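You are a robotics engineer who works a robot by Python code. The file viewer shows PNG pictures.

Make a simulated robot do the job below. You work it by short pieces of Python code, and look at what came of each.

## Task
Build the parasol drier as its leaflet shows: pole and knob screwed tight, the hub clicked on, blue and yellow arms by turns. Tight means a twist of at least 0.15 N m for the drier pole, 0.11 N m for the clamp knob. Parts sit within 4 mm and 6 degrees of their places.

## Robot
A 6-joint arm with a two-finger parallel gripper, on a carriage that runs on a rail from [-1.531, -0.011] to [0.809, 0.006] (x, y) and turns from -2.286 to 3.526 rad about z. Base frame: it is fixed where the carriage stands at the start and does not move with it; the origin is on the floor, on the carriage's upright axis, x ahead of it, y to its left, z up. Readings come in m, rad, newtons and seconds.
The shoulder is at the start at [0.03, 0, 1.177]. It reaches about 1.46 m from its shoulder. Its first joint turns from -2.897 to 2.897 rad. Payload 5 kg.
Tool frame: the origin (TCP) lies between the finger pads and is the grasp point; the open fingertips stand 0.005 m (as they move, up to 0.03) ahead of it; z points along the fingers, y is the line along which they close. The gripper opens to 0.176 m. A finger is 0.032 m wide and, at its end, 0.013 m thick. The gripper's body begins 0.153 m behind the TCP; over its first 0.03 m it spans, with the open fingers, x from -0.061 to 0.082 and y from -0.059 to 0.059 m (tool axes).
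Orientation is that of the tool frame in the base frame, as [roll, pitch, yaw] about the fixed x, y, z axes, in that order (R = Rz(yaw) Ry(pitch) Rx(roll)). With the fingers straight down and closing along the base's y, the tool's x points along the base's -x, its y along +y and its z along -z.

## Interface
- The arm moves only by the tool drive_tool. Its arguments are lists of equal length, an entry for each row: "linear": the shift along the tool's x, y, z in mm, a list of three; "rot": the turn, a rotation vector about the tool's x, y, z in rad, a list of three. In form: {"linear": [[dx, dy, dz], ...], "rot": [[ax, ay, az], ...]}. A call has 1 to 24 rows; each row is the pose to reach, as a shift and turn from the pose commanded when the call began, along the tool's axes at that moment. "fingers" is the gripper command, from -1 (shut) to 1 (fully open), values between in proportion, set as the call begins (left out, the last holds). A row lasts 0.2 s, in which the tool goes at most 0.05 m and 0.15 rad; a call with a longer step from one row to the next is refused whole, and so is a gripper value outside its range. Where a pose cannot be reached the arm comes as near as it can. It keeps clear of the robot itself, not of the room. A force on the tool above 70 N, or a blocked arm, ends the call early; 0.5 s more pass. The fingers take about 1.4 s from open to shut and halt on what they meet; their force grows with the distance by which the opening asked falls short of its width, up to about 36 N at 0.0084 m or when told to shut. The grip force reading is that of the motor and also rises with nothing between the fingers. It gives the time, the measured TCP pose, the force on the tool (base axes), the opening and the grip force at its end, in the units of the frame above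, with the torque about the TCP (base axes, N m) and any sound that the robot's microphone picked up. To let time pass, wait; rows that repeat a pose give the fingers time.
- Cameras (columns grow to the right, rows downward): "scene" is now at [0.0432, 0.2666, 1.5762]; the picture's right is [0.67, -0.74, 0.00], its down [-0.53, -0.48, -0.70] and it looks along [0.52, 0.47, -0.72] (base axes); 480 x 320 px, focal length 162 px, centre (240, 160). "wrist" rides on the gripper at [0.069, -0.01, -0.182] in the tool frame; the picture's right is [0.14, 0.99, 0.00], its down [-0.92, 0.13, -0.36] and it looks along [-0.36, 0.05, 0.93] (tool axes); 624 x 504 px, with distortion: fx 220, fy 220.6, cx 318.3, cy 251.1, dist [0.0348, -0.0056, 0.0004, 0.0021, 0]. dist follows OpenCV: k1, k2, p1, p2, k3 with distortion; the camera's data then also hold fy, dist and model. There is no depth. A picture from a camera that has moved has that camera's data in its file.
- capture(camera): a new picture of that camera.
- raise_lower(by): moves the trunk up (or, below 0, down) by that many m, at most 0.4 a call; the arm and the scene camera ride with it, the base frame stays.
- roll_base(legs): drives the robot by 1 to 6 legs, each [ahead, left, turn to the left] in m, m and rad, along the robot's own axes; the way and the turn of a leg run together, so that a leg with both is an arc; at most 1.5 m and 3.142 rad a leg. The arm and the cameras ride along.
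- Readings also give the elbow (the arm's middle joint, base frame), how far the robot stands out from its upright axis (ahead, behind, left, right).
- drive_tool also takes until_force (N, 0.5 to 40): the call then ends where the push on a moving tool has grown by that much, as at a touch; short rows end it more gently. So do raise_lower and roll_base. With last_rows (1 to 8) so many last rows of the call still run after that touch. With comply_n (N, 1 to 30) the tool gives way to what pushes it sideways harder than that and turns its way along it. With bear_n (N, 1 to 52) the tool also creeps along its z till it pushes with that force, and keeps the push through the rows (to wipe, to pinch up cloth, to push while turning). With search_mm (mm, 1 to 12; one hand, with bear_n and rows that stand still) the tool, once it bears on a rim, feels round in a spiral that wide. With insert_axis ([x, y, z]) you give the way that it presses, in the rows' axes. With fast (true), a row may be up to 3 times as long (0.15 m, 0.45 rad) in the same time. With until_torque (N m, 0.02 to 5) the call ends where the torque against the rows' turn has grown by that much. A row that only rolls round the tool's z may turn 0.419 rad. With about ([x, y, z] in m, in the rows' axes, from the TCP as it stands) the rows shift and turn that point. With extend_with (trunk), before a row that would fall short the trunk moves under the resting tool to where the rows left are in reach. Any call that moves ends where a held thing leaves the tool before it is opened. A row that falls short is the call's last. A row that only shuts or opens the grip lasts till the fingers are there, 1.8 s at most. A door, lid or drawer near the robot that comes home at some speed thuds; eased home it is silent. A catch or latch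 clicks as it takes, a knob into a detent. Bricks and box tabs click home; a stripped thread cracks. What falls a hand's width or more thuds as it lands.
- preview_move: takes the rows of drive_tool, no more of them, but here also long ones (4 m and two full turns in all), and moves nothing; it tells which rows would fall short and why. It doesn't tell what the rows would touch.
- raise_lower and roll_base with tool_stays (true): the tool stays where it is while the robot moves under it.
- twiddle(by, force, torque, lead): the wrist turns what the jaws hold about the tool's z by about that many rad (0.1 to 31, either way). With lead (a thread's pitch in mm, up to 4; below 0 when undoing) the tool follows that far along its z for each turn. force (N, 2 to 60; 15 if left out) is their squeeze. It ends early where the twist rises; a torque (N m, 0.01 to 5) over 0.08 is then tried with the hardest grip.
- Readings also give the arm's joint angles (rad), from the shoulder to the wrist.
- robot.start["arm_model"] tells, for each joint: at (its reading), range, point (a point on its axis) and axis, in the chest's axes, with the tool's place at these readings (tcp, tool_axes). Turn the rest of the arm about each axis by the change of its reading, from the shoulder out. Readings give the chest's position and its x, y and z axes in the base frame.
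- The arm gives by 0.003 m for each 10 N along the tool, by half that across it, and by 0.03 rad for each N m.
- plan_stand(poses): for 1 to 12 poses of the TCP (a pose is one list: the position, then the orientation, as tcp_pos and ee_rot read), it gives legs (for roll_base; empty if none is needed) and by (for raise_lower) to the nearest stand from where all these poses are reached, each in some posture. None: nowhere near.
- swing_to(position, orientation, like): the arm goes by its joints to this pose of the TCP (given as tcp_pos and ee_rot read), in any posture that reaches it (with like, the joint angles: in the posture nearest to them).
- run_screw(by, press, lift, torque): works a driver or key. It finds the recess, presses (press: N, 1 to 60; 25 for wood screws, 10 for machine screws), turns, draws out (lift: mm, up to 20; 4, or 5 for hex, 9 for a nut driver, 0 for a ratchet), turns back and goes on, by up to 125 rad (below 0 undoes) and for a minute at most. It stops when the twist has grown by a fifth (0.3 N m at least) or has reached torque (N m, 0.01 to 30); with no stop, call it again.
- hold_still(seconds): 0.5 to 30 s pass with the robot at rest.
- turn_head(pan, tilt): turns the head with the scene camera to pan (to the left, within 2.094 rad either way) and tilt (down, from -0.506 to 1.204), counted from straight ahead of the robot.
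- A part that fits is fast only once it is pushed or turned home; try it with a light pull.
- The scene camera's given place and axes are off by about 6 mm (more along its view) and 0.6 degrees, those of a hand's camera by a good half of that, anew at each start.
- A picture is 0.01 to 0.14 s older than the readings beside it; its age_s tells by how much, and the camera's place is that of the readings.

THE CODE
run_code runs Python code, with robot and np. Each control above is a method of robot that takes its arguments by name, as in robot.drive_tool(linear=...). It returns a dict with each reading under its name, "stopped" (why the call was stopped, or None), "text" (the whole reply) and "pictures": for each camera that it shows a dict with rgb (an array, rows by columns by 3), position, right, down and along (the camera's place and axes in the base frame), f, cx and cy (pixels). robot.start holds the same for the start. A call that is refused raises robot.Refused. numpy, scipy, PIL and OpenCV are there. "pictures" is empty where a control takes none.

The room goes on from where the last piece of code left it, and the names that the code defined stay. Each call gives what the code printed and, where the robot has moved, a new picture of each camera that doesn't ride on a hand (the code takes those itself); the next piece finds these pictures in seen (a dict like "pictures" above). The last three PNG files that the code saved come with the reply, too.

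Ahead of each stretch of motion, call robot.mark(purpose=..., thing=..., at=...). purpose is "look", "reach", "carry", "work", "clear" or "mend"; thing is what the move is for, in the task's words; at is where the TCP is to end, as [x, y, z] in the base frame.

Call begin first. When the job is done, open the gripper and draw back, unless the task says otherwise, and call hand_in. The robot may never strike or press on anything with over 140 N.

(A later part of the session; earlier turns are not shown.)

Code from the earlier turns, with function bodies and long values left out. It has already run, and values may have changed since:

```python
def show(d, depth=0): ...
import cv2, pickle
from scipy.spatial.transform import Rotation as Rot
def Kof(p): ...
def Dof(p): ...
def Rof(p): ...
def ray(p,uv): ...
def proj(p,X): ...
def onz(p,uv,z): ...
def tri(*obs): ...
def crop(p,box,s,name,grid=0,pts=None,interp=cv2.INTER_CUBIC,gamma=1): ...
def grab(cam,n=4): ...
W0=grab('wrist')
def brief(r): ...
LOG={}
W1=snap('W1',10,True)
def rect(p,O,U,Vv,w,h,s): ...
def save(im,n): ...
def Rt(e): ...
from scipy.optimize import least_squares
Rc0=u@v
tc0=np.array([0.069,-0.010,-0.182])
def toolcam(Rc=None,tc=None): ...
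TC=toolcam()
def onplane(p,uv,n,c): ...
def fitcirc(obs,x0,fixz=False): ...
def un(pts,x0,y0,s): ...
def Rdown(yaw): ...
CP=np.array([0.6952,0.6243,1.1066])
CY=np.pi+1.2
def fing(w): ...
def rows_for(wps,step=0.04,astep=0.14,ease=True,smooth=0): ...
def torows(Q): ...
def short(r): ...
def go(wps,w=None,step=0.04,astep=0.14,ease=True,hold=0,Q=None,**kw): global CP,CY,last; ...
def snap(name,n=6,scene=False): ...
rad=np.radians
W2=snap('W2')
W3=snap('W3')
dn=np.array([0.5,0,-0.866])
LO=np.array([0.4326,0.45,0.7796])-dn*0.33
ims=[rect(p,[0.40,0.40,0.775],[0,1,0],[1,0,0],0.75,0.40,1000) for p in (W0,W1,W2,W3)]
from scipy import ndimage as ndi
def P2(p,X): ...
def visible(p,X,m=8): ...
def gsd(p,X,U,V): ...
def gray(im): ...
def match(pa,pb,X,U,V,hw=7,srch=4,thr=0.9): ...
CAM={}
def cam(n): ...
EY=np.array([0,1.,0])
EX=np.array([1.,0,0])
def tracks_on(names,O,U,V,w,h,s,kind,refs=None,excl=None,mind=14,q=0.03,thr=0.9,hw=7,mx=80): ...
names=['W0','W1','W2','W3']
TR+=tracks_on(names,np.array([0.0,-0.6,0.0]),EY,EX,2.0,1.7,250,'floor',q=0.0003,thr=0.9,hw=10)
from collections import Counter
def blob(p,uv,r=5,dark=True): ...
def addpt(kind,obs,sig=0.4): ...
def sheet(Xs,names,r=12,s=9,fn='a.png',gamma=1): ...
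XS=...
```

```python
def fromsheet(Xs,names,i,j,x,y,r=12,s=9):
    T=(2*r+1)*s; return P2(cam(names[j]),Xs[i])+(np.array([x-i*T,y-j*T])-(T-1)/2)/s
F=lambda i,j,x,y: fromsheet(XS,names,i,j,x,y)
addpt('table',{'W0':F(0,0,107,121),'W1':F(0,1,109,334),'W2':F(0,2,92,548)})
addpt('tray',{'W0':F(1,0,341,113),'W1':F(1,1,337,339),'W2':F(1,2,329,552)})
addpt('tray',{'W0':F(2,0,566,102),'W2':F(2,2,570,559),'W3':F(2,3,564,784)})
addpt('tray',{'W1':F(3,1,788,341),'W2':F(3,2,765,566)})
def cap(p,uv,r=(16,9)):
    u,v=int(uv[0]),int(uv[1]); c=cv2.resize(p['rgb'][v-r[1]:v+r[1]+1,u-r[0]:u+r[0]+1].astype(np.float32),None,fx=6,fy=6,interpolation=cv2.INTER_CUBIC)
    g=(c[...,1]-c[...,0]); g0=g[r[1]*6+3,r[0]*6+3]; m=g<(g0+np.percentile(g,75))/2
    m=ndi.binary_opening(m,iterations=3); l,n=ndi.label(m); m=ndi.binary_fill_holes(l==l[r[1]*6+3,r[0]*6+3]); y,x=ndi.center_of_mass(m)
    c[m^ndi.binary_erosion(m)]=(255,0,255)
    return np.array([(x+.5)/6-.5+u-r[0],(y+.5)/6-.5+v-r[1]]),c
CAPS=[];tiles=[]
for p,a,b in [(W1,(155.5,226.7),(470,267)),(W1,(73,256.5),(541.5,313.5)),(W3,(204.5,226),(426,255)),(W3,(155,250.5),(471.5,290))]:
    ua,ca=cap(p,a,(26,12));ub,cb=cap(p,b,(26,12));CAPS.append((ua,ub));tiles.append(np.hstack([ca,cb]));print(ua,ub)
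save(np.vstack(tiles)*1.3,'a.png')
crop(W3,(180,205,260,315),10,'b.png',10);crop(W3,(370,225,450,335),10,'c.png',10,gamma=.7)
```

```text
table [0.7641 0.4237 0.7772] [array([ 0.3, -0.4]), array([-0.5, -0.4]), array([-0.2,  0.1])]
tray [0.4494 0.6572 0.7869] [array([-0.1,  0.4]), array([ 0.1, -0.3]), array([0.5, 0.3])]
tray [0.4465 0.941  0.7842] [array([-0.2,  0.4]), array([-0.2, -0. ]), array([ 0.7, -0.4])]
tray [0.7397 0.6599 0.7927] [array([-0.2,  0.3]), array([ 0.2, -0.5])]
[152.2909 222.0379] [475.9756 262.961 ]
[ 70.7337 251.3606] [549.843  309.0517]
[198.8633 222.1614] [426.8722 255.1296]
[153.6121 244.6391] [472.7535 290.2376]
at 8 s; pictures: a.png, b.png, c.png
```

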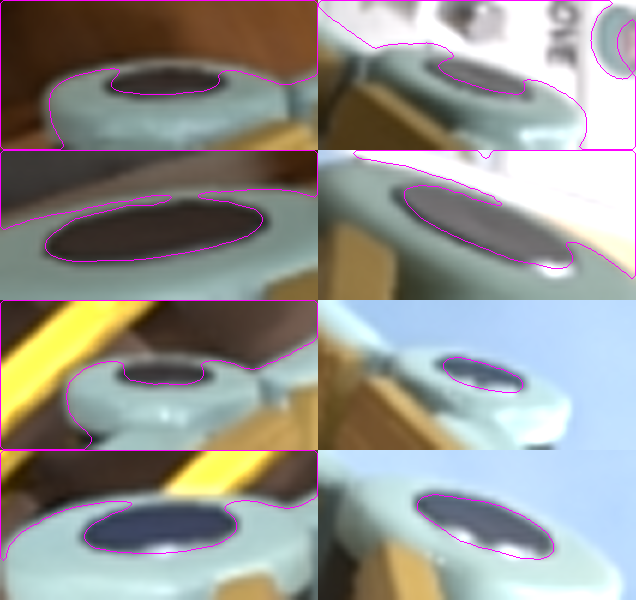

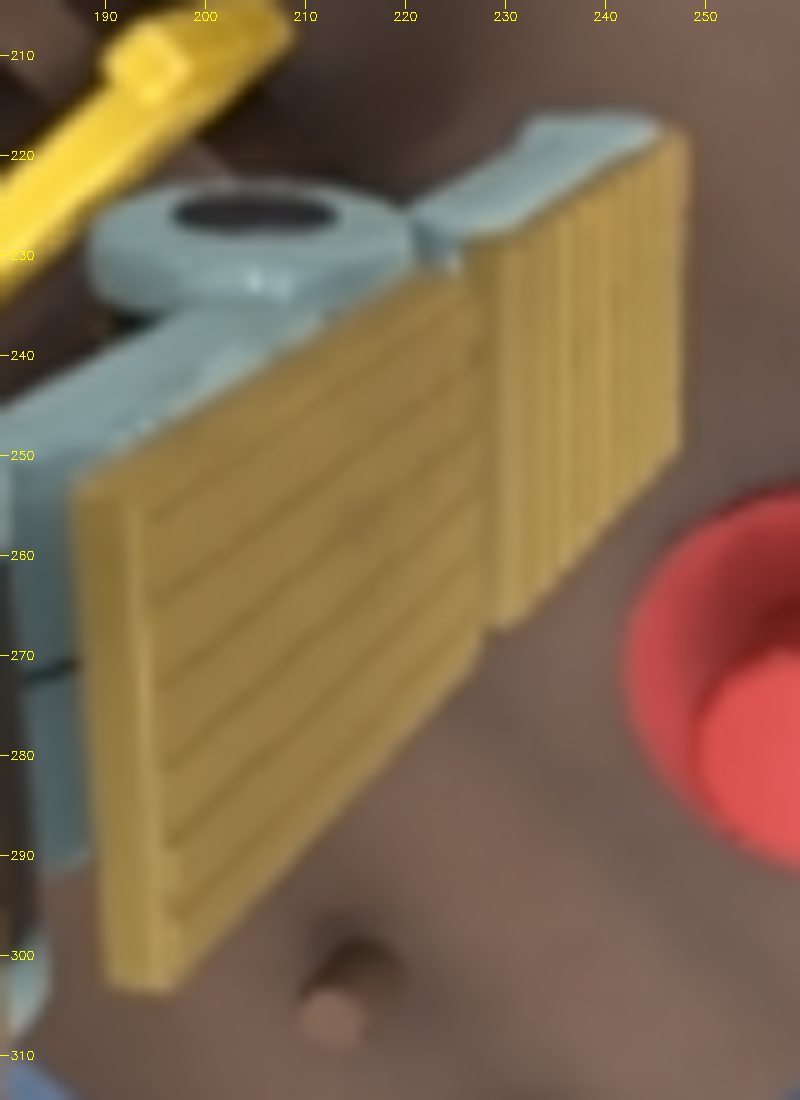

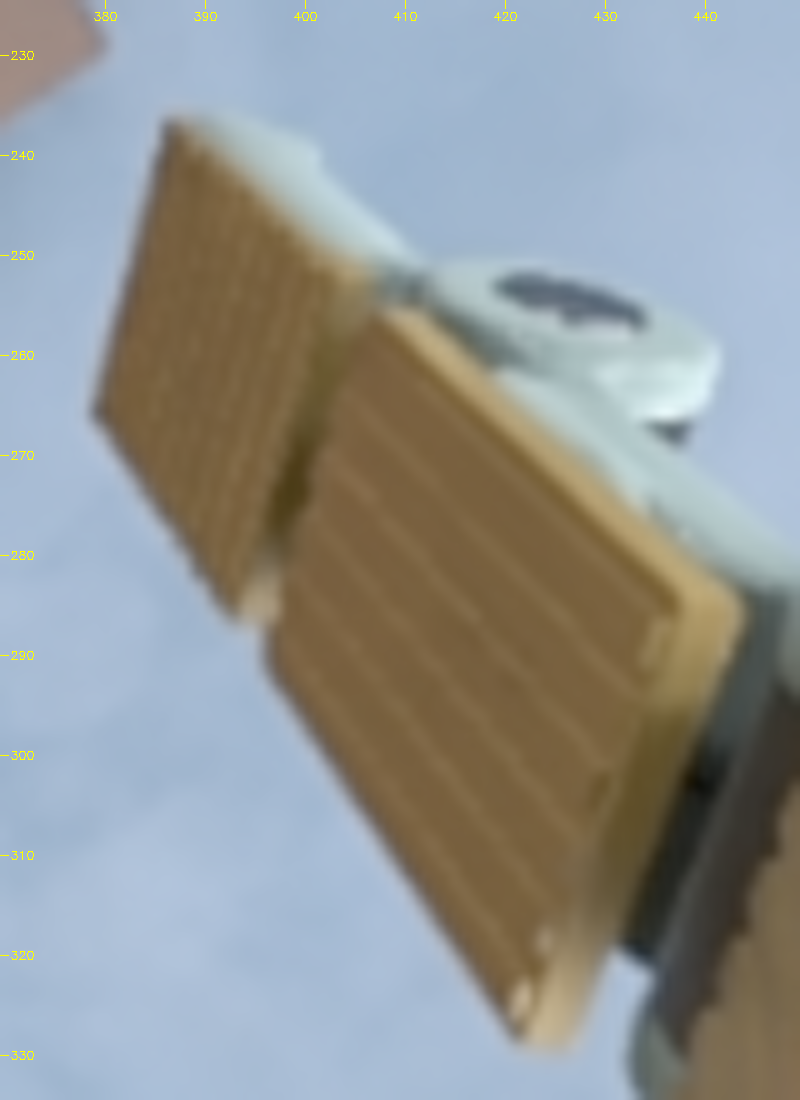

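```python
CAPS=[((156.4,227.25),(470.5,267.6)),((72.7,257.25),(542.3,313.9)),((205.2,225.9),(426.4,255)),((155.3,250.6),(472.3,290.2))]
# quads: L+x, L-x, R+x, R-x, half opening or None
QUADS=[([(215.2,217.8),(216,252.6),(416.8,244.2),(407.2,276)],0.088),([(248.3,216.6),(247.5,249.5),(386,235.8),(378.3,265.8)],0.06465),
       ([(186,230),(189,273.3),(442.5,263.5),(430,301.5)],None),([(121.5,261),(132,317.5),(500,307.5),(476,354.5)],None),([(192.5,253.5),(196,304),(438,284.5),(421.8,329.8)],None)]
def mkcam(p,Rw,tw,Rc,tc):
    q=dict(p); R=Rw@Rc; q.update(position=tw+Rw@tc,right=R[:,0],down=R[:,1],along=R[:,2],R=R,Rw=Rw,tw=tw); return q
rv=lambda v: Rot.from_rotvec(v).as_matrix()
lg=lambda R: Rot.from_matrix(R).as_rotvec()
def BA(names,use_f=True,verbose=True):
    global RC,TCc,TC,ZT,ZTRAY
    T=[t for t in TR if sum(n in names for n in t['obs'])>1 and not t.get('bad')]
    nv=len(names); nf=len(CAPS)+len(QUADS)
    R0={n:Rof(LOG[n])@Rc0.T for n in names}; t0={n:LOG[n]['position']-R0[n]@tc0 for n in names}
    idx={n:[i for i,t in enumerate(T) if n in t['obs']] for n in names}; uv={n:np.array([T[i]['obs'][n] for i in idx[n]]).reshape(-1,2) for n in names}; sg={n:np.array([T[i]['sig'] for i in idx[n]])[:,None] for n in names}
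    kinds=np.array([t['kind'] for t in T])
    f0=[onplane(toolcam(),c[1],[1,0,0],0.02) for c in CAPS]+[onplane(toolcam(),q[0][2],[1,0,0],0.016) for q in QUADS]
    g0=6+6*nv; p0=g0+8+3*nf
    x0=np.r_[np.zeros(g0),0.775,0.785,0,0,0,0,0,0,np.ravel(f0),np.ravel([t['X'] for t in T])]
    nl=np.array([0.866,0,0.5])
    def res(x,dep=False):
        Rc=rv(x[:3])@Rc0; tc=tc0+x[3:6]; X=x[p0:].reshape(-1,3); G=x[g0:g0+8]; out=[x[:3]/0.005,x[3:6]/0.0035,G[5:8]/0.001]; D=[-np.ones(9)]
        for k,n in enumerate(names):
            v=x[6+6*k:12+6*k]; Rw=rv(v[:3])@R0[n]; tw=t0[n]+v[3:]; p=LOG[n]
            out+=[v[:3]/0.0015,v[3:]/0.0008,(tw-p['tcp'])/0.0008,lg(Rw@Rt(p['rot']).T)/0.0015,(tw-p['cp']-G[5:8])/p.get('csig',0.0015)]; D.append(-np.ones(15))
            out.append(((P2(mkcam(p,Rw,tw,Rc,tc),X[idx[n]])-uv[n])/sg[n]).ravel()); D.append(np.repeat(idx[n],2))
        for kd,z in (('table',G[0]),('tray',G[1]),('floor',0)):
            m=np.where(kinds==kd)[0]; out.append((X[m,2]-z)/(0.002 if kd=='floor' else 0.0002)); D.append(m)
        m=np.where(kinds=='leaf')[0]; d=X[m]-LO; out.append((d@nl-G[2]-G[3]*(d@EY)-G[4]*(d@dn))/0.0002); D.append(m)
        c=mkcam(W1,np.eye(3),np.zeros(3),Rc,tc); Fp=x[g0+8:p0].reshape(-1,3); wf=1 if use_f else 0.01
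        for k,(a,b) in enumerate(CAPS): out.append(wf*(P2(c,Fp[k]*np.array([[1,-1,1],[1,1,1]]))-[a,b]).ravel()/0.4); D.append(-np.ones(4))
        for k,(q,h) in enumerate(QUADS):
            f=Fp[len(CAPS)+k]; out.append(wf*(P2(c,f*np.array([[1,-1,1],[-1,-1,1],[1,1,1],[-1,1,1]]))-q).ravel()/0.5); D.append(-np.ones(8))
            if h: out.append([wf*(f[1]-h)/0.0007]); D.append([-1])
        return (np.concatenate(out),np.concatenate(D).astype(int)) if dep else np.concatenate(out)
    x=x0.copy()
    for it in range(14):
        r,D=res(x,True); J=np.zeros((len(r),len(x)))
        for k in range(p0):
            y=x.copy();y[k]+=1e-6;J[:,k]=(res(y)-r)/1e-6
        m=np.where(D>=0)[0]
        for k in range(3):
            y=x.copy();y[p0+k::3]+=1e-6;J[m,p0+3*D[m]+k]=((res(y)-r)/1e-6)[m]
        w=np.ones(len(r))
        if it>0:
            e=np.bincount(D[m],r[m]**2)/np.bincount(D[m]); w[m]=1/np.sqrt(1+e[D[m]]/(1.0 if it>3 else 4))
        import scipy.sparse as sp
        Jw=sp.csr_matrix(J*w[:,None]); H=(Jw.T@Jw).toarray()+np.eye(len(x))*1e-3; x-=np.linalg.solve(H,Jw.T@(r*w))
    sd=np.sqrt(np.diag(np.linalg.inv(H)))
    RC=rv(x[:3])@Rc0;TCc=tc0+x[3:6];TC=mkcam(W1,np.eye(3),np.zeros(3),RC,TCc);ZT,ZTRAY=x[g0:g0+2]
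    print('mount rot mrad',(x[:3]*1e3).round(1),'pos mm',(x[3:6]*1e3).round(2),'sd',(sd[:6]*1e3).round(2),'G',x[g0:g0+8]); print('track rms median',np.median(np.sqrt(e)),'n>2',(e>4).sum(),len(e))
    for k,n in enumerate(names):
        v=x[6+6*k:12+6*k]; CAM[n]=mkcam(LOG[n],rv(v[:3])@R0[n],t0[n]+v[3:],RC,TCc)
        if verbose: print(n,len(idx[n]),'vs cam',(v*1e3).round(1),'vs tcp',((CAM[n]['tw']-LOG[n]['tcp'])*1e3).round(1),(lg(CAM[n]['Rw']@Rt(LOG[n]['rot']).T)*1e3).round(1),'vs cmd',((CAM[n]['tw']-LOG[n]['cp'])*1e3).round(1),(lg(CAM[n]['Rw']@Rdown(LOG[n]['cyaw']).T)*1e3).round(1))
    for t,X,ee in zip(T,x[p0:].reshape(-1,3),e): t['X']=X; t['e']=ee
    if verbose: print(x[g0+8:p0].reshape(-1,3))
BA(names,False);BA(names)
```

```text
mount rot mrad [-1.1  4.9  5.6] pos mm [ 0.22  1.37 -4.57] sd [0.91 1.08 1.64 0.79 0.79 2.27] G [ 0.7842  0.7959  0.0053 -0.0041 -0.0015 -0.      0.0003 -0.0001]
track rms median 0.18868915178688964 n>2 0 286
W0 143 vs cam [ 0.5 -0.3 -0.3 -0.2  1.5 -0.6] vs tcp [ 0.5 -1.  -0.3] [ 0.2 -0.8 -0.2] vs cmd [-0.3  0.4  0.4] [ 0.8 -0.8 -0.8]
W1 230 vs cam [ 1.4  0.7 -1.6  0.7  0.4  0.5] vs tcp [-1.   0.5  1.2] [-0.5 -0.5 -0.5] vs cmd [-0.8 -0.2  0.3] [0.1 1.  0.1]
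W2 208 vs cam [ 1.3  0.7  1.9  0.4 -0.2  0.3] vs tcp [-0.2  0.1  0.3] [-0.9  1.1  0.1] vs cmd [ 1.   0.9 -1.5] [-9.4 -2.2  0.8]
W3 86 vs cam [-0.8 -0.4  0.1  0.8 -1.5 -0.3] vs tcp [-0.9  0.1 -0.8] [-2.4 -0.6 -0.1] vs cmd [-0.   0.5  0.4] [-7.8 -5.9 -0.9]
[[ 0.0075  0.1276 -0.0175]
 [ 0.0066  0.1304 -0.0768]
 [ 0.0069  0.1005  0.0032]
 [ 0.0085  0.0993 -0.0613]
 [ 0.0161  0.0895  0.0014]
 [ 0.0163  0.0661  0.0181]
 [ 0.0163  0.0914 -0.0395]
 [ 0.0157  0.0923 -0.091 ]
 [ 0.0161  0.069  -0.0748]]
mount rot mrad [-1.   4.5  2.5] pos mm [-0.78  2.71 -4.61] sd [0.78 1.01 0.66 0.44 0.18 2.21] G [ 0.7844  0.796   0.0056 -0.0065 -0.001  -0.      0.0003 -0.0001]
track rms median 0.18758283797338865 n>2 0 286
W0 143 vs cam [ 0.7 -0.3 -0.4 -0.5  1.5 -0.6] vs tcp [ 0.2 -1.  -0.4] [ 0.4 -0.8 -0.3] vs cmd [-0.6  0.4  0.3] [ 1.  -0.8 -0.9]
W1 230 vs cam [ 1.4  0.4 -1.8  1.4  0.8  0.5] vs tcp [-0.3  0.9  1.2] [-0.5 -0.8 -0.7] vs cmd [-0.1  0.2  0.3] [ 0.1  0.7 -0.1]
W2 208 vs cam [ 1.3  0.5  1.8  0.4 -0.3  0.3] vs tcp [-0.2  0.1  0.3] [-0.9  1.  -0. ] vs cmd [ 1.   0.9 -1.5] [-9.4 -2.4  0.7]
W3 86 vs cam [-0.8 -0.3  0.1  0.3 -1.9 -0.3] vs tcp [-1.4 -0.3 -0.7] [-2.4 -0.5 -0.2] vs cmd [-0.5  0.1  0.5] [-7.8 -5.9 -1. ]
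[[ 0.0176  0.1047 -0.0479]
 [ 0.0171  0.1064 -0.0971]
 [ 0.0168  0.0828 -0.0302]
 [ 0.0183  0.0817 -0.0836]
 [ 0.0159  0.0881 -0.0015]
 [ 0.0161  0.0651  0.0148]
 [ 0.016   0.0897 -0.0422]
 [ 0.0154  0.0905 -0.0928]
 [ 0.0158  0.0677 -0.0768]]
at 8 s; pictures: none, as the robot has not moved
```

```python
import inspect
for t in TR:
    if t['kind']=='floor': t['kind']='floorfree'
QUADS0=QUADS
tc0_nom=tc0.copy()
BA(names)
```

```text
mount rot mrad [-1.4  4.3  2.3] pos mm [-0.83  2.63  0.12] sd [0.81 1.03 0.67 0.44 0.19 3.5 ] G [ 0.7796  0.7911  0.0031 -0.0059 -0.0014 -0.      0.0003 -0.0001]
track rms median 0.16439266254879217 n>2 0 286
W0 143 vs cam [ 0.7  0.2 -0.7 -0.5  1.3 -0.7] vs tcp [ 0.2 -1.2 -0.4] [ 0.4 -0.3 -0.6] vs cmd [-0.6  0.2  0.3] [ 1.  -0.3 -1.2]
W1 230 vs cam [ 1.5  0.1 -1.8  1.5  0.8  0.5] vs tcp [-0.2  0.9  1.2] [-0.5 -1.1 -0.7] vs cmd [0.  0.2 0.3] [ 0.1  0.4 -0.1]
W2 208 vs cam [ 1.7  0.5  1.8  0.4 -0.2  0.2] vs tcp [-0.2  0.1  0.3] [-0.5  1.   0. ] vs cmd [ 1.   0.9 -1.5] [-9.  -2.4  0.7]
W3 86 vs cam [-0.6 -0.2  0.3  0.2 -1.7 -0.3] vs tcp [-1.5 -0.1 -0.7] [-2.3 -0.4  0. ] vs cmd [-0.6  0.3  0.5] [-7.6 -5.7 -0.8]
[[ 0.0176  0.1045 -0.0435]
 [ 0.0171  0.1062 -0.0925]
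 [ 0.0168  0.0827 -0.0258]
 [ 0.0182  0.0817 -0.0789]
 [ 0.0158  0.088   0.003 ]
 [ 0.016   0.065   0.0192]
 [ 0.016   0.0896 -0.0377]
 [ 0.0154  0.0904 -0.0882]
 [ 0.0158  0.0677 -0.0722]]
at 8 s; pictures: none, as the robot has not moved
```

```python
def samp(p,uv):
    return np.stack([ndi.map_coordinates(p['rgb'][...,c].astype(np.float32),[uv[...,1],uv[...,0]],order=3,mode='nearest') for c in range(3)],-1)
def circ(c,r,a0=0,a1=360,n=None,R=None):
    n=n or max(6,int((a1-a0)/6)); a=rad(np.linspace(a0,a1,n,endpoint=False)); d=np.c_[np.cos(a),np.sin(a),0*a]; t=np.c_[-np.sin(a),np.cos(a),0*a]
    if R is not None: d=d@R.T;t=t@R.T
    return np.array(c)+r*d,t
def seg(a,b,n=12,m=0.1):
    a=np.array(a,float);b=np.array(b,float); t=np.linspace(m,1-m,n)[:,None]; return a+(b-a)*t,np.tile((b-a)/np.linalg.norm(b-a),(n,1))
def cylsil(p,a,b,r,n=15,sides=(1,-1),m=0.05):
    a=np.array(a,float);b=np.array(b,float); ax=(b-a)/np.linalg.norm(b-a); v=p['position']-a; v=v-ax*(v@ax); d=np.linalg.norm(v); v/=d; w=np.cross(ax,v); c=min(r/d,0.99)
    return [seg(a+r*(c*v+s*np.sqrt(1-c*c)*w),b+r*(c*v+s*np.sqrt(1-c*c)*w),n,m) for s in sides]
def efit(model,x0,ks=(2.5,1.5,1.0,1.0),prior=None,minc=6,verbose=True):
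    # model(x) -> list of (picture,(points,tangents))
    x=np.array(x0,float)
    for k in ks:
        O=[]
        for p,(X,T) in model(x):
            uv=P2(p,X); t=P2(p,X+T*1e-4)-uv; t/=np.linalg.norm(t,axis=1)[:,None]; n=np.c_[-t[:,1],t[:,0]]
            s=np.arange(-k-.5,k+.51,0.1); I=samp(p,uv[:,None]+s[None,:,None]*n[:,None]); g=np.linalg.norm(I[:,10:]-I[:,:-10],axis=2); s=s[5:-5]
            j=g.argmax(1); ok=(j>0)&(j<len(s)-1)&(g.max(1)>minc)&(uv[:,0]>2)&(uv[:,0]<p['rgb'].shape[1]-3)&(uv[:,1]>2)
            O.append((uv+s[j][:,None]*n,n,ok))
        def f(x):
            r=[(((P2(p,X)-e)*n).sum(1))[ok] for (p,(X,T)),(e,n,ok) in zip(model(x),O)]
            if prior is not None: r.append((x-np.array(x0))/np.array(prior)*0.3)
            return np.concatenate(r)
        sol=least_squares(f,x,loss='cauchy',f_scale=0.4,x_scale=1e-3); x=sol.x
    if verbose: print(x,'n',sum(o[2].sum() for o in O),'/',sum(len(o[2]) for o in O),'mad',np.median(np.abs(sol.fun)).round(2))
    return x
def over(model,x,p,s,fn,pad=12,gamma=1):
    uv=np.vstack([P2(q,X) for q,(X,T) in model(x) if q is p]); a=np.maximum(uv.min(0)-pad,0).astype(int); b=np.minimum(uv.max(0)+pad,[624,504]).astype(int)
    return crop(p,(a[0],a[1],b[0],b[1]),s,fn,10,uv,gamma=gamma)
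C=CAM
print([ (t['kind'],t['X']) for t in TR[-5:]])
mb=lambda x:[(C[n],circ(x[:3],x[3])) for n in ('W0','W1','W2','W3')]
xb=efit(mb,[0.5085,0.8835,0.817,0.049]); over(mb,xb,C['W3'],8,'a.png')
def mbase(x):
    o=[]
    for n in ('W0','W1','W2'):
        o+=[(C[n],circ([x[0],x[1],x[2]],x[3],*((0,360) if n!='W0' else (-30,150)))) if n!='W2' else (C[n],circ([x[0],x[1],ZT],x[3],20,160)),(C[n],circ([x[0],x[1],x[4]],x[5]))]
    return o
xbase=efit(mbase,[0.615,0.516,0.788,0.075,0.803,0.018]); over(mbase,xbase,C['W2'],9,'b.png')
def mpole(x):
    o=[]
    for n in ('W0','W1','W2','W3'):
        o+=[(C[n],s) for s in cylsil(C[n],[x[0],x[1],ZTRAY],[x[2],x[3],x[4]],x[5],25)]
    for n in ('W1','W2'): o+=[(C[n],circ([x[2],x[3],x[4]],x[5])),(C[n],circ([x[2],x[3],x[6]],x[7]))]
    return o
print(tri((C['W1'],(471.5,258)),(C['W2'],(421,119))),tri((C['W1'],(466.5,256.5)),(C['W2'],(416,121.5))))
xp=efit(mpole,[0.476,0.748,0.476,0.748,0.952,0.011,0.965,0.005]); over(mpole,xp,C['W2'],12,'c.png')
```

```text
[('baskethole', array([0.5063, 0.8805, 0.7968])), ('table', array([0.76  , 0.4266, 0.7795])), ('tray', array([0.4485, 0.6589, 0.7911])), ('tray', array([0.4461, 0.9383, 0.7911])), ('tray', array([0.7379, 0.6611, 0.7911]))]
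[0.5085 0.8809 0.813  0.0485] n 170 / 240 mad 0.26
[0.6128 0.5168 0.793  0.074  0.8055 0.018 ] n 247 / 293 mad 0.19
(array([0.4735, 0.7482, 0.9625]), [array([-0.2,  0. ]), array([ 0.2, -0.2])]) (array([0.4751, 0.7484, 0.9542]), [array([ 0.4, -0.1]), array([-0.6,  0.5])])
[0.474  0.7484 0.4741 0.7485 0.9525 0.011  0.9638 0.0046] n 365 / 440 mad 0.19
at 8 s; pictures: a.png, b.png, c.png
```

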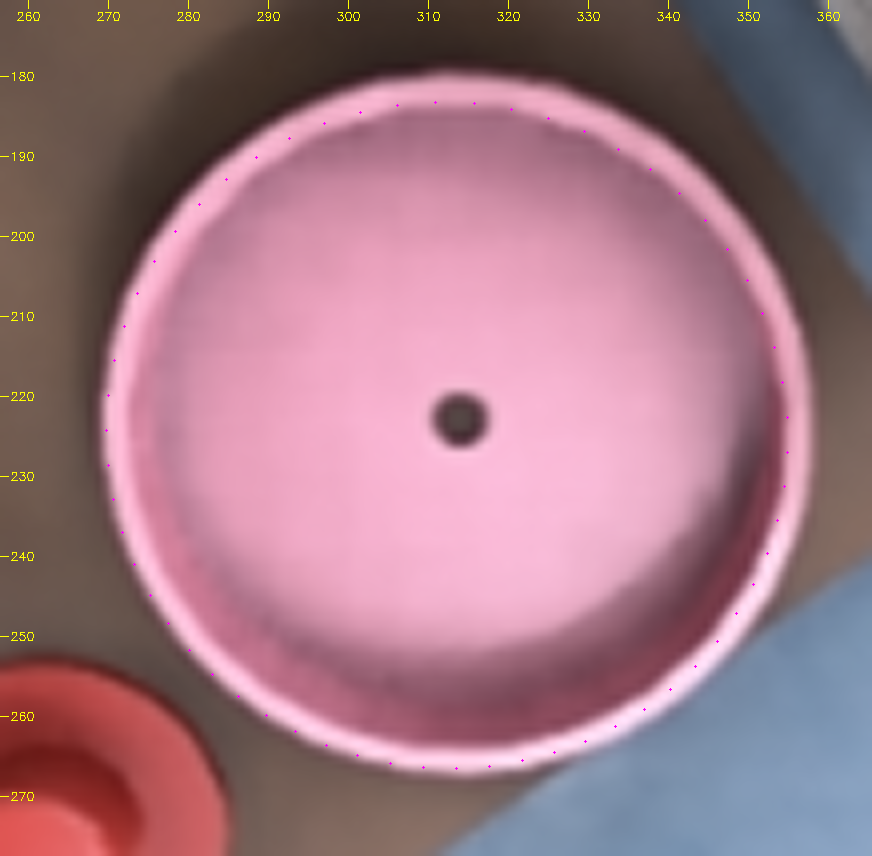

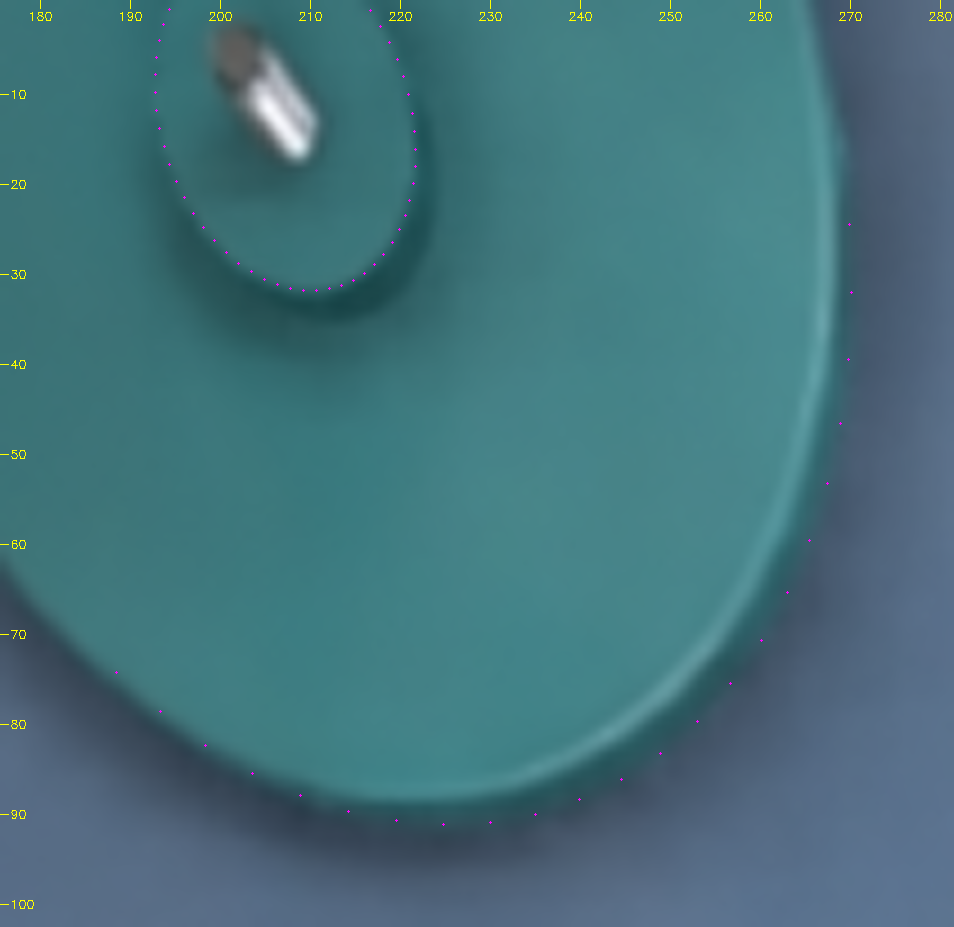

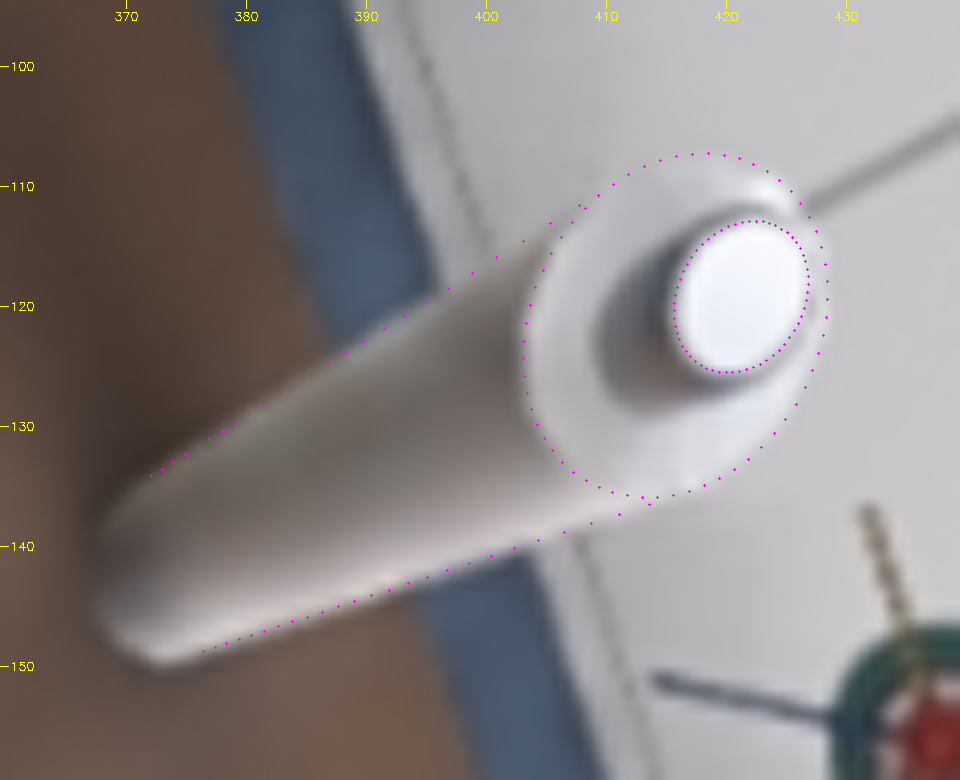

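```python
mb=lambda x:[(C[n],circ(x[:3],r)) for n in ('W0','W1','W2','W3') for r in x[3:5]]
xb=efit(mb,[0.5063,0.8805,0.821,0.0485,0.045],ks=(1.2,1,1))
robot.mark(purpose='reach',thing='pink basket',at=[0.5063,0.8805,0.826])
go([[0.5066,0.8803,0.826,rad(225)]],step=0.025)
W4=snap('W4')
go([[*CP,CY]],w=2*xb[3]-0.006)
W5=snap('W5'); crop(W5,(160,120,480,360),4,'a.png',20)
```

```text
[0.5063 0.8805 0.8143 0.0502 0.0464] n 366 / 480 mad 0.13
clock: 9.0 | tcp_pos: [0.5062, 0.8813, 0.8255] | ee_rot: [-3.138, -0.001, -2.356] | force: [0.2, -0.5, 0.2] | ft_torque: [0.0, -0.01, 0.0] | opening: 0.1293 | grip_force: 0.0 | joint angles: [-0.696, 0.986, 0.0, 1.48, -0.003, 0.677, 1.114] | joints allow a turn about the tool's z of: [1.92, -4.014]
cmd [0.5066 0.8803 0.826 ] -2.3562 err mm [-0.4  1.  -0.5]
W4 tcp by cam - cmd mm [0.1 1.9 0.8] rot mrad [-2.1 -1.6  1.4]
clock: 10.3 | tcp_pos: [0.5068, 0.881, 0.8265] | ee_rot: [-3.139, 0.001, -2.356] | force: [-0.6, -0.2, 0.0] | mean force: [0.01, -0.05, 0.06] | ft_torque: [0.02, 0.0, 0.02] | opening: 0.1 | grip_force: 16.8 | joint angles: [-0.696, 0.986, 0.0, 1.48, -0.003, 0.677, 1.114] | joints allow a turn about the tool's z of: [1.92, -4.014]
cmd [0.5066 0.8803 0.826 ] -2.3562 err mm [0.2 0.7 0.5]
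W5 tcp by cam - cmd mm [0.1 1.7 1.3] rot mrad [-1.  -1.3  1.6]
at 10 s; pictures: scene, a.png
```

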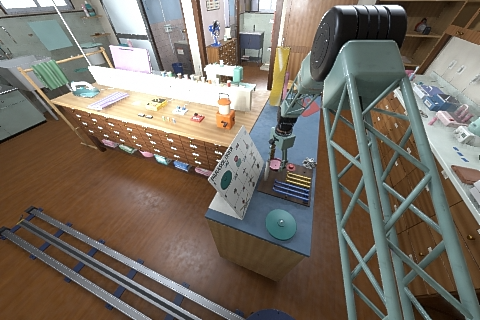

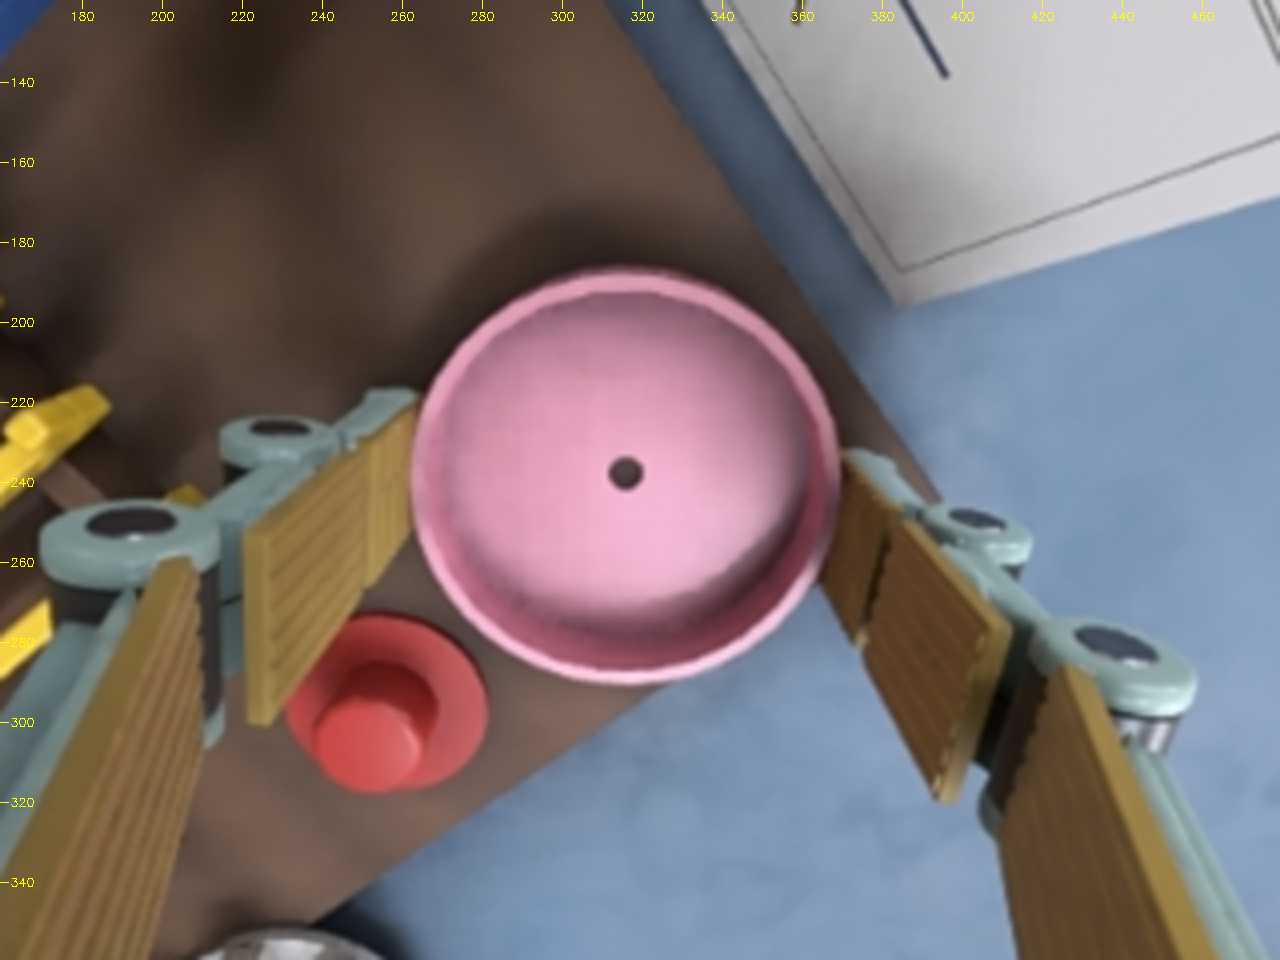

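```python
print('blue tip top',tri((C['W2'],(319,107)),(C['W3'],(125,48)),(C['W1'],(399,207.3))))
def tcam(n):
    return mkcam(LOG[n],np.eye(3),np.zeros(3),RC,TCc)
def est(n,wc=1.0):
    p=LOG[n]; R1=Rof(p)@Rc0.T; Rw=rv(lg(Rt(p['rot'])@R1.T)/2)@R1; tw=(p['position']-R1@tc0+p['tcp']+wc*p['cp'])/(2+wc)
    CAM[n]=mkcam(p,Rw,tw,RC,TCc); return CAM[n]
est('W4');est('W5')
print('hole in tool',onz(tcam('W5'),blob(W5,(316,237.5),8),0.030), 'before', onz(tcam('W4'),blob(W4,(316,237.5),8),0.030))
def smooth_rows(wps,step=0.04,astep=0.14,rnd=0.03):
    P=[np.r_[CP,CY]]+[np.array(w,float) for w in wps]; out=[]
    for a,b,c in zip(P[:-2],P[1:-1],P[2:]):
        la=np.linalg.norm((a-b)[:3]);lc=np.linalg.norm((c-b)[:3]); A=b+(a-b)*min(0.45,rnd/max(la,1e-6));B=b+(c-b)*min(0.45,rnd/max(lc,1e-6))
        out+=[(1-t)**2*A+2*t*(1-t)*b+t*t*B for t in np.linspace(0,1,7)]
    return rows_for(out+[P[-1]],step,astep)
def flow(wps,step=0.04,astep=0.14,rnd=0.03,**kw): return go(None,Q=smooth_rows(wps,step,astep,rnd),**kw)
robot.mark(purpose='carry',thing='pink basket',at=[0.6128,0.5168,0.841])
flow([[0.5066,0.8803,0.905,rad(225)],[0.613,0.80,0.93,rad(230)],[0.6128,0.5168,0.92,rad(250)],[0.6128,0.5168,0.865,rad(250)]])
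W6=snap('W6'); crop(W6,(0,0,624,420),2.4,'a.png',50)
```

```text
blue tip top (array([0.5341, 0.6743, 0.8342]), [array([-0.4, -1. ]), array([1. , 1.8]), array([0.2, 0.2])])
hole in tool [ 0.0012 -0.0001  0.03  ] before [ 0.0011 -0.0001  0.03  ]
clock: 13.8 | tcp_pos: [0.6147, 0.5177, 0.8647] | ee_rot: [-3.14, -0.003, -1.92] | force: [0.4, 0.2, 0.0] | ft_torque: [0.04, 0.01, 0.05] | opening: 0.1 | grip_force: 17.5 | joint angles: [-0.724, 0.66, 0.0, 2.4, 0.016, 0.086, 0.689] | joints allow a turn about the tool's z of: [2.443, -3.84]
cmd [0.6128 0.5168 0.865 ] -1.9199 err mm [ 1.9  0.9 -0.3]
W6 tcp by cam - cmd mm [ 1.9  0.5 -0. ] rot mrad [-3.5 -0.2 -0.3]
at 14 s; pictures: scene, a.png
```

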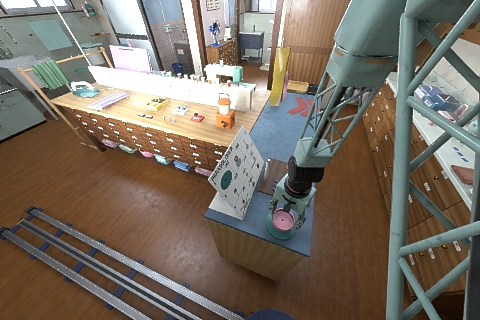

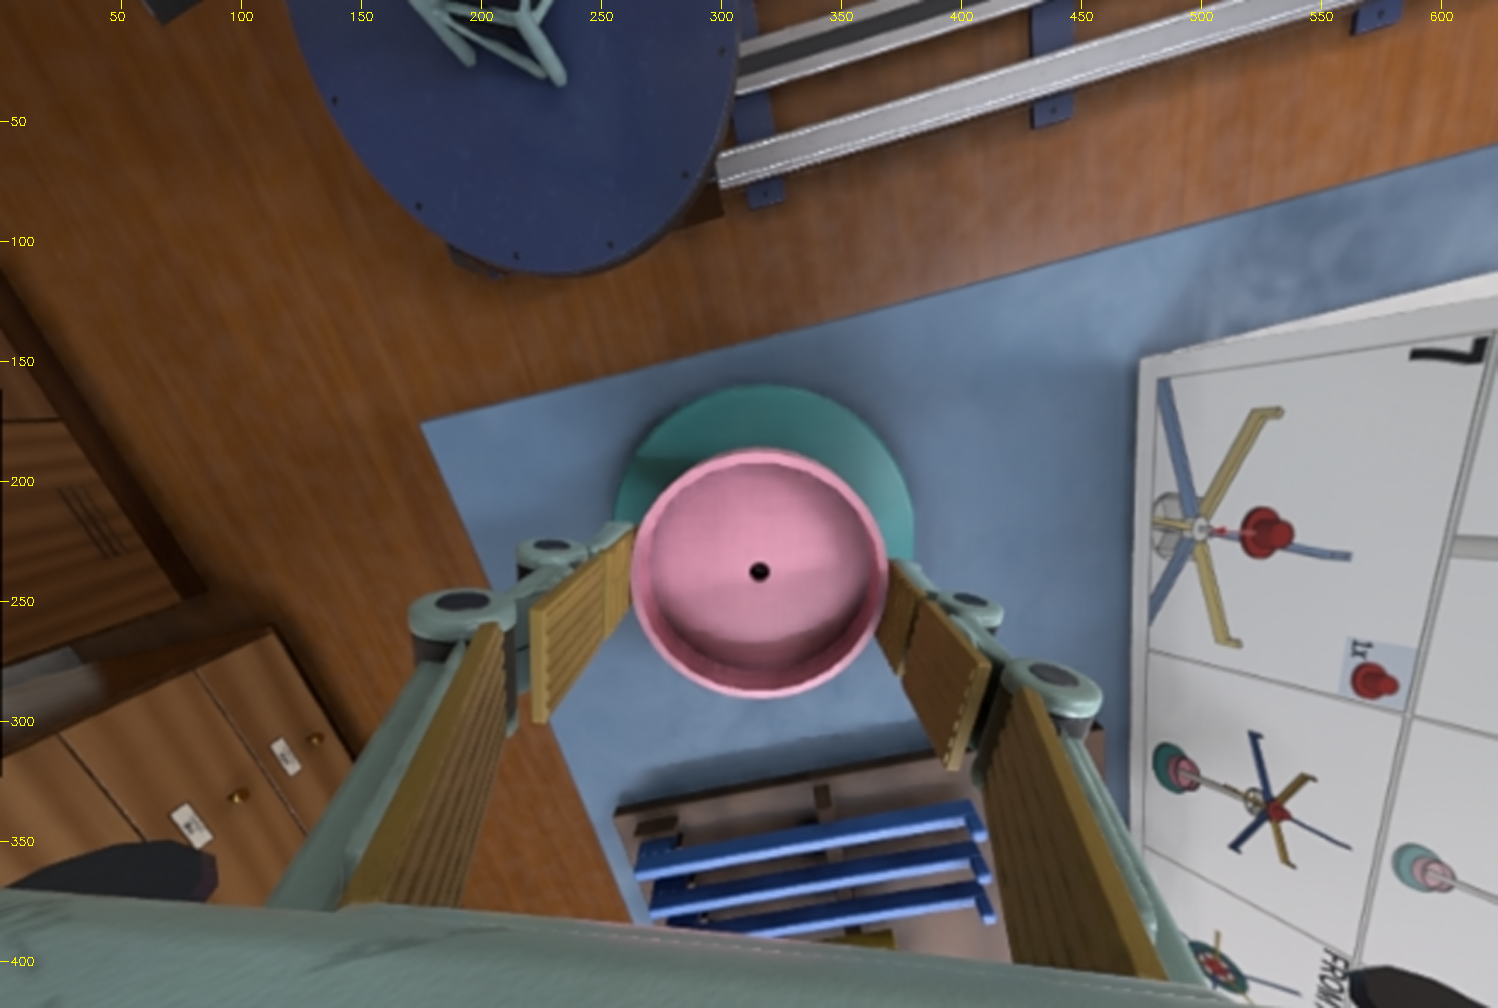

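```python
def extend(n,kinds=('leaf','table','floorfree'),thr=0.88):
    k=0
    for t in TR:
        if 'U' not in t or t['kind'] not in kinds or n in t['obs'] or not visible(cam(n),t['X']): continue
        a=min(t['obs'],key=lambda m:abs(np.log(gsd(cam(m),t['X'],t['U'],t['V'])/gsd(cam(n),t['X'],t['U'],t['V']))).sum())
        N=np.cross(t['U'],t['V']); X=onplane(cam(a),t['obs'][a],N,N@t['X'])
        uv=match(cam(a),cam(n),X,t['U'],t['V'],thr=thr,hw=7 if t['kind']=='leaf' else 10,srch=3)
        if uv is not None: t['obs'][n]=uv;k+=1
    print(n,'matched',k)
est('W6')
for n in ('W4','W6'): extend(n)
names=['W0','W1','W2','W3','W4','W6']
TR+=tracks_on(['W0','W1','W6'],np.array([0.27,0.435,0.7796]),EY,EX,0.2,0.47,1200,'table',q=0.0001,thr=0.85,hw=9,excl=lambda X:(np.hypot(X[...,0]-0.613,X[...,1]-0.517)<0.11)|((X[...,0]<0.455)&(X[...,1]>0.45)))
BA(names)
xbase=efit(lambda x:mbase(x)+[(C['W6'],circ(x[:3],x[3],150,350))],xbase)
m6=lambda x:[(C['W6'],circ([x[0],x[1],xbase[2]],x[2],150,350))]
x6=efit(m6,[xbase[0],xbase[1],xbase[3]])
h=onz(tcam('W6'),blob(W6,(316,237.5),8),0.030); print('hole tool',h,'world',C['W6']['tw']+C['W6']['Rw']@h)
crop(W6,(296,218,336,258),20,'a.png',10,pts=P2(C['W6'],circ([xbase[0],xbase[1],0.8195],0.003)[0]),gamma=0.5)
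```

```text
W4 matched 37
W6 matched 67
mount rot mrad [-1.9  3.9  1.9] pos mm [-0.79  2.52  0.15] sd [0.71 0.82 0.62 0.41 0.17 3.49] G [ 0.78    0.7913  0.0031 -0.0065 -0.0005  0.0002  0.0005 -0.0001]
track rms median 0.19317337089600628 n>2 0 288
W0 144 vs cam [ 0.9  0.1 -0.3 -0.3  1.4 -1. ] vs tcp [ 0.4 -1.  -0.7] [ 0.6 -0.4 -0.2] vs cmd [-0.4  0.4 -0. ] [ 1.2 -0.4 -0.8]
W1 231 vs cam [ 1.5 -0.5 -1.6  1.5  0.9  0.5] vs tcp [-0.2  1.   1.2] [-0.5 -1.7 -0.4] vs cmd [0.  0.3 0.3] [ 0.1 -0.3  0.2]
W2 208 vs cam [ 1.5 -0.2  2.   0.3 -0.1  0.4] vs tcp [-0.3  0.3  0.4] [-0.7  0.3  0.2] vs cmd [ 0.9  1.1 -1.4] [-9.2 -3.   0.9]
W3 86 vs cam [-0.8 -0.6  0.3  0.2 -1.6 -0.1] vs tcp [-1.5  0.  -0.6] [-2.5 -0.8  0.1] vs cmd [-0.6  0.4  0.6] [-7.8 -6.1 -0.7]
W4 37 vs cam [ 0.3  0.2 -0.7  0.2 -0.5 -0.4] vs tcp [0.7 0.5 0.8] [1.5 0.4 0.5] vs cmd [0.3 1.5 0.3] [-1.8 -1.4  0.7]
W6 69 vs cam [-0.6  0.8 -0.5 -0.6 -0.4 -0.3] vs tcp [-0.5 -0.8 -0. ] [-0.8  1.1 -0.7] vs cmd [ 1.4  0.1 -0.3] [-4.2  0.6 -0.8]
[[ 0.0178  0.1042 -0.0439]
 [ 0.0173  0.1059 -0.0928]
 [ 0.0169  0.0825 -0.026 ]
 [ 0.0182  0.0818 -0.0788]
 [ 0.0158  0.088   0.0029]
 [ 0.016   0.065   0.0191]
 [ 0.016   0.0896 -0.0377]
 [ 0.0154  0.0904 -0.0882]
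 [ 0.0158  0.0677 -0.0722]]
[0.6129 0.5171 0.7926 0.0742 0.8056 0.0179] n 275 / 326 mad 0.2
[0.6123 0.5162 0.0734] n 28 / 33 mad 0.2
hole tool [ 0.0011 -0.0001  0.03  ] world [0.6138 0.5157 0.8347]
at 14 s; pictures: a.png
```

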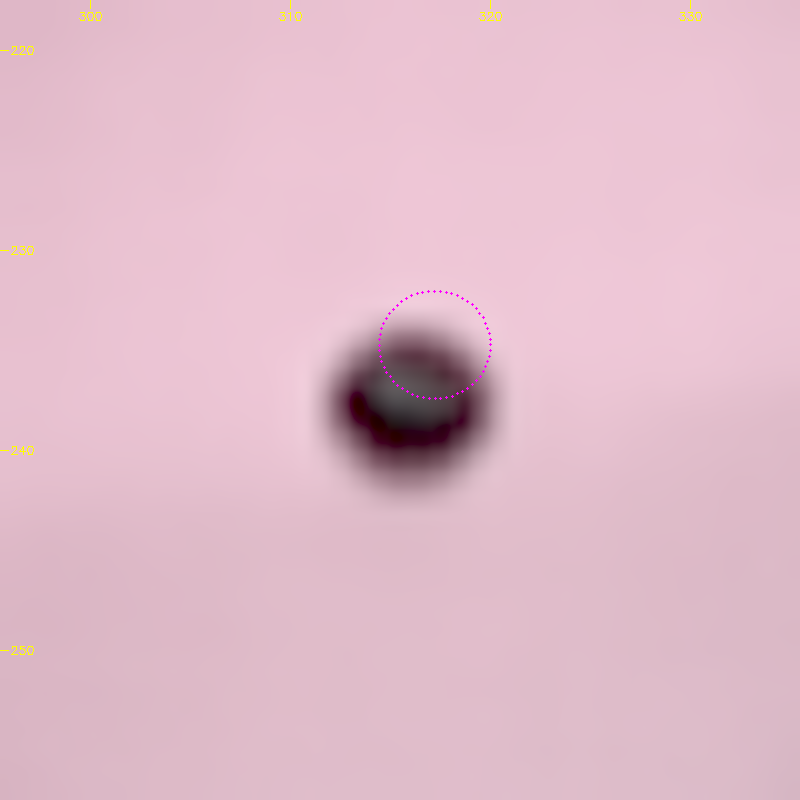

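```python
xy=CP[:2]+[-0.0007,0.0008]
go([[*xy,0.858,CY],[*xy,0.8385,CY]],step=0.004,until_force=3.0)
W7=snap('W7'); crop(W7,(236,160,396,310),7,'a.png',10,gamma=0.8)
```

```text
STOPPED stopped in row 8: the force on the tool changed by as much as was asked; the commanded pose now lies on the row's line, as far along as the tool got
clock: 16.1 | tcp_pos: [0.6127, 0.5186, 0.8407] | ee_rot: [3.141, -0.001, -1.92] | force: [0.7, -0.4, 0.1] | ft_torque: [-0.02, -0.03, 0.01] | opening: 0.1 | grip_force: 16.8 | joint angles: [-0.726, 0.707, 0.0, 2.398, 0.024, 0.038, 0.681] | joints allow a turn about the tool's z of: [2.618, -4.014] | stopped in row 8: the force on the tool changed by as much as was asked; the commanded pose now lies on the row's line, as far along as the tool got
cmd [0.6127 0.5186 0.8407] -1.92 err mm [0. 0. 0.]
W7 tcp by cam - cmd mm [ 0.1  1.4 -0.4] rot mrad [-4.   1.3  1. ]
at 16 s; pictures: scene, a.png
```

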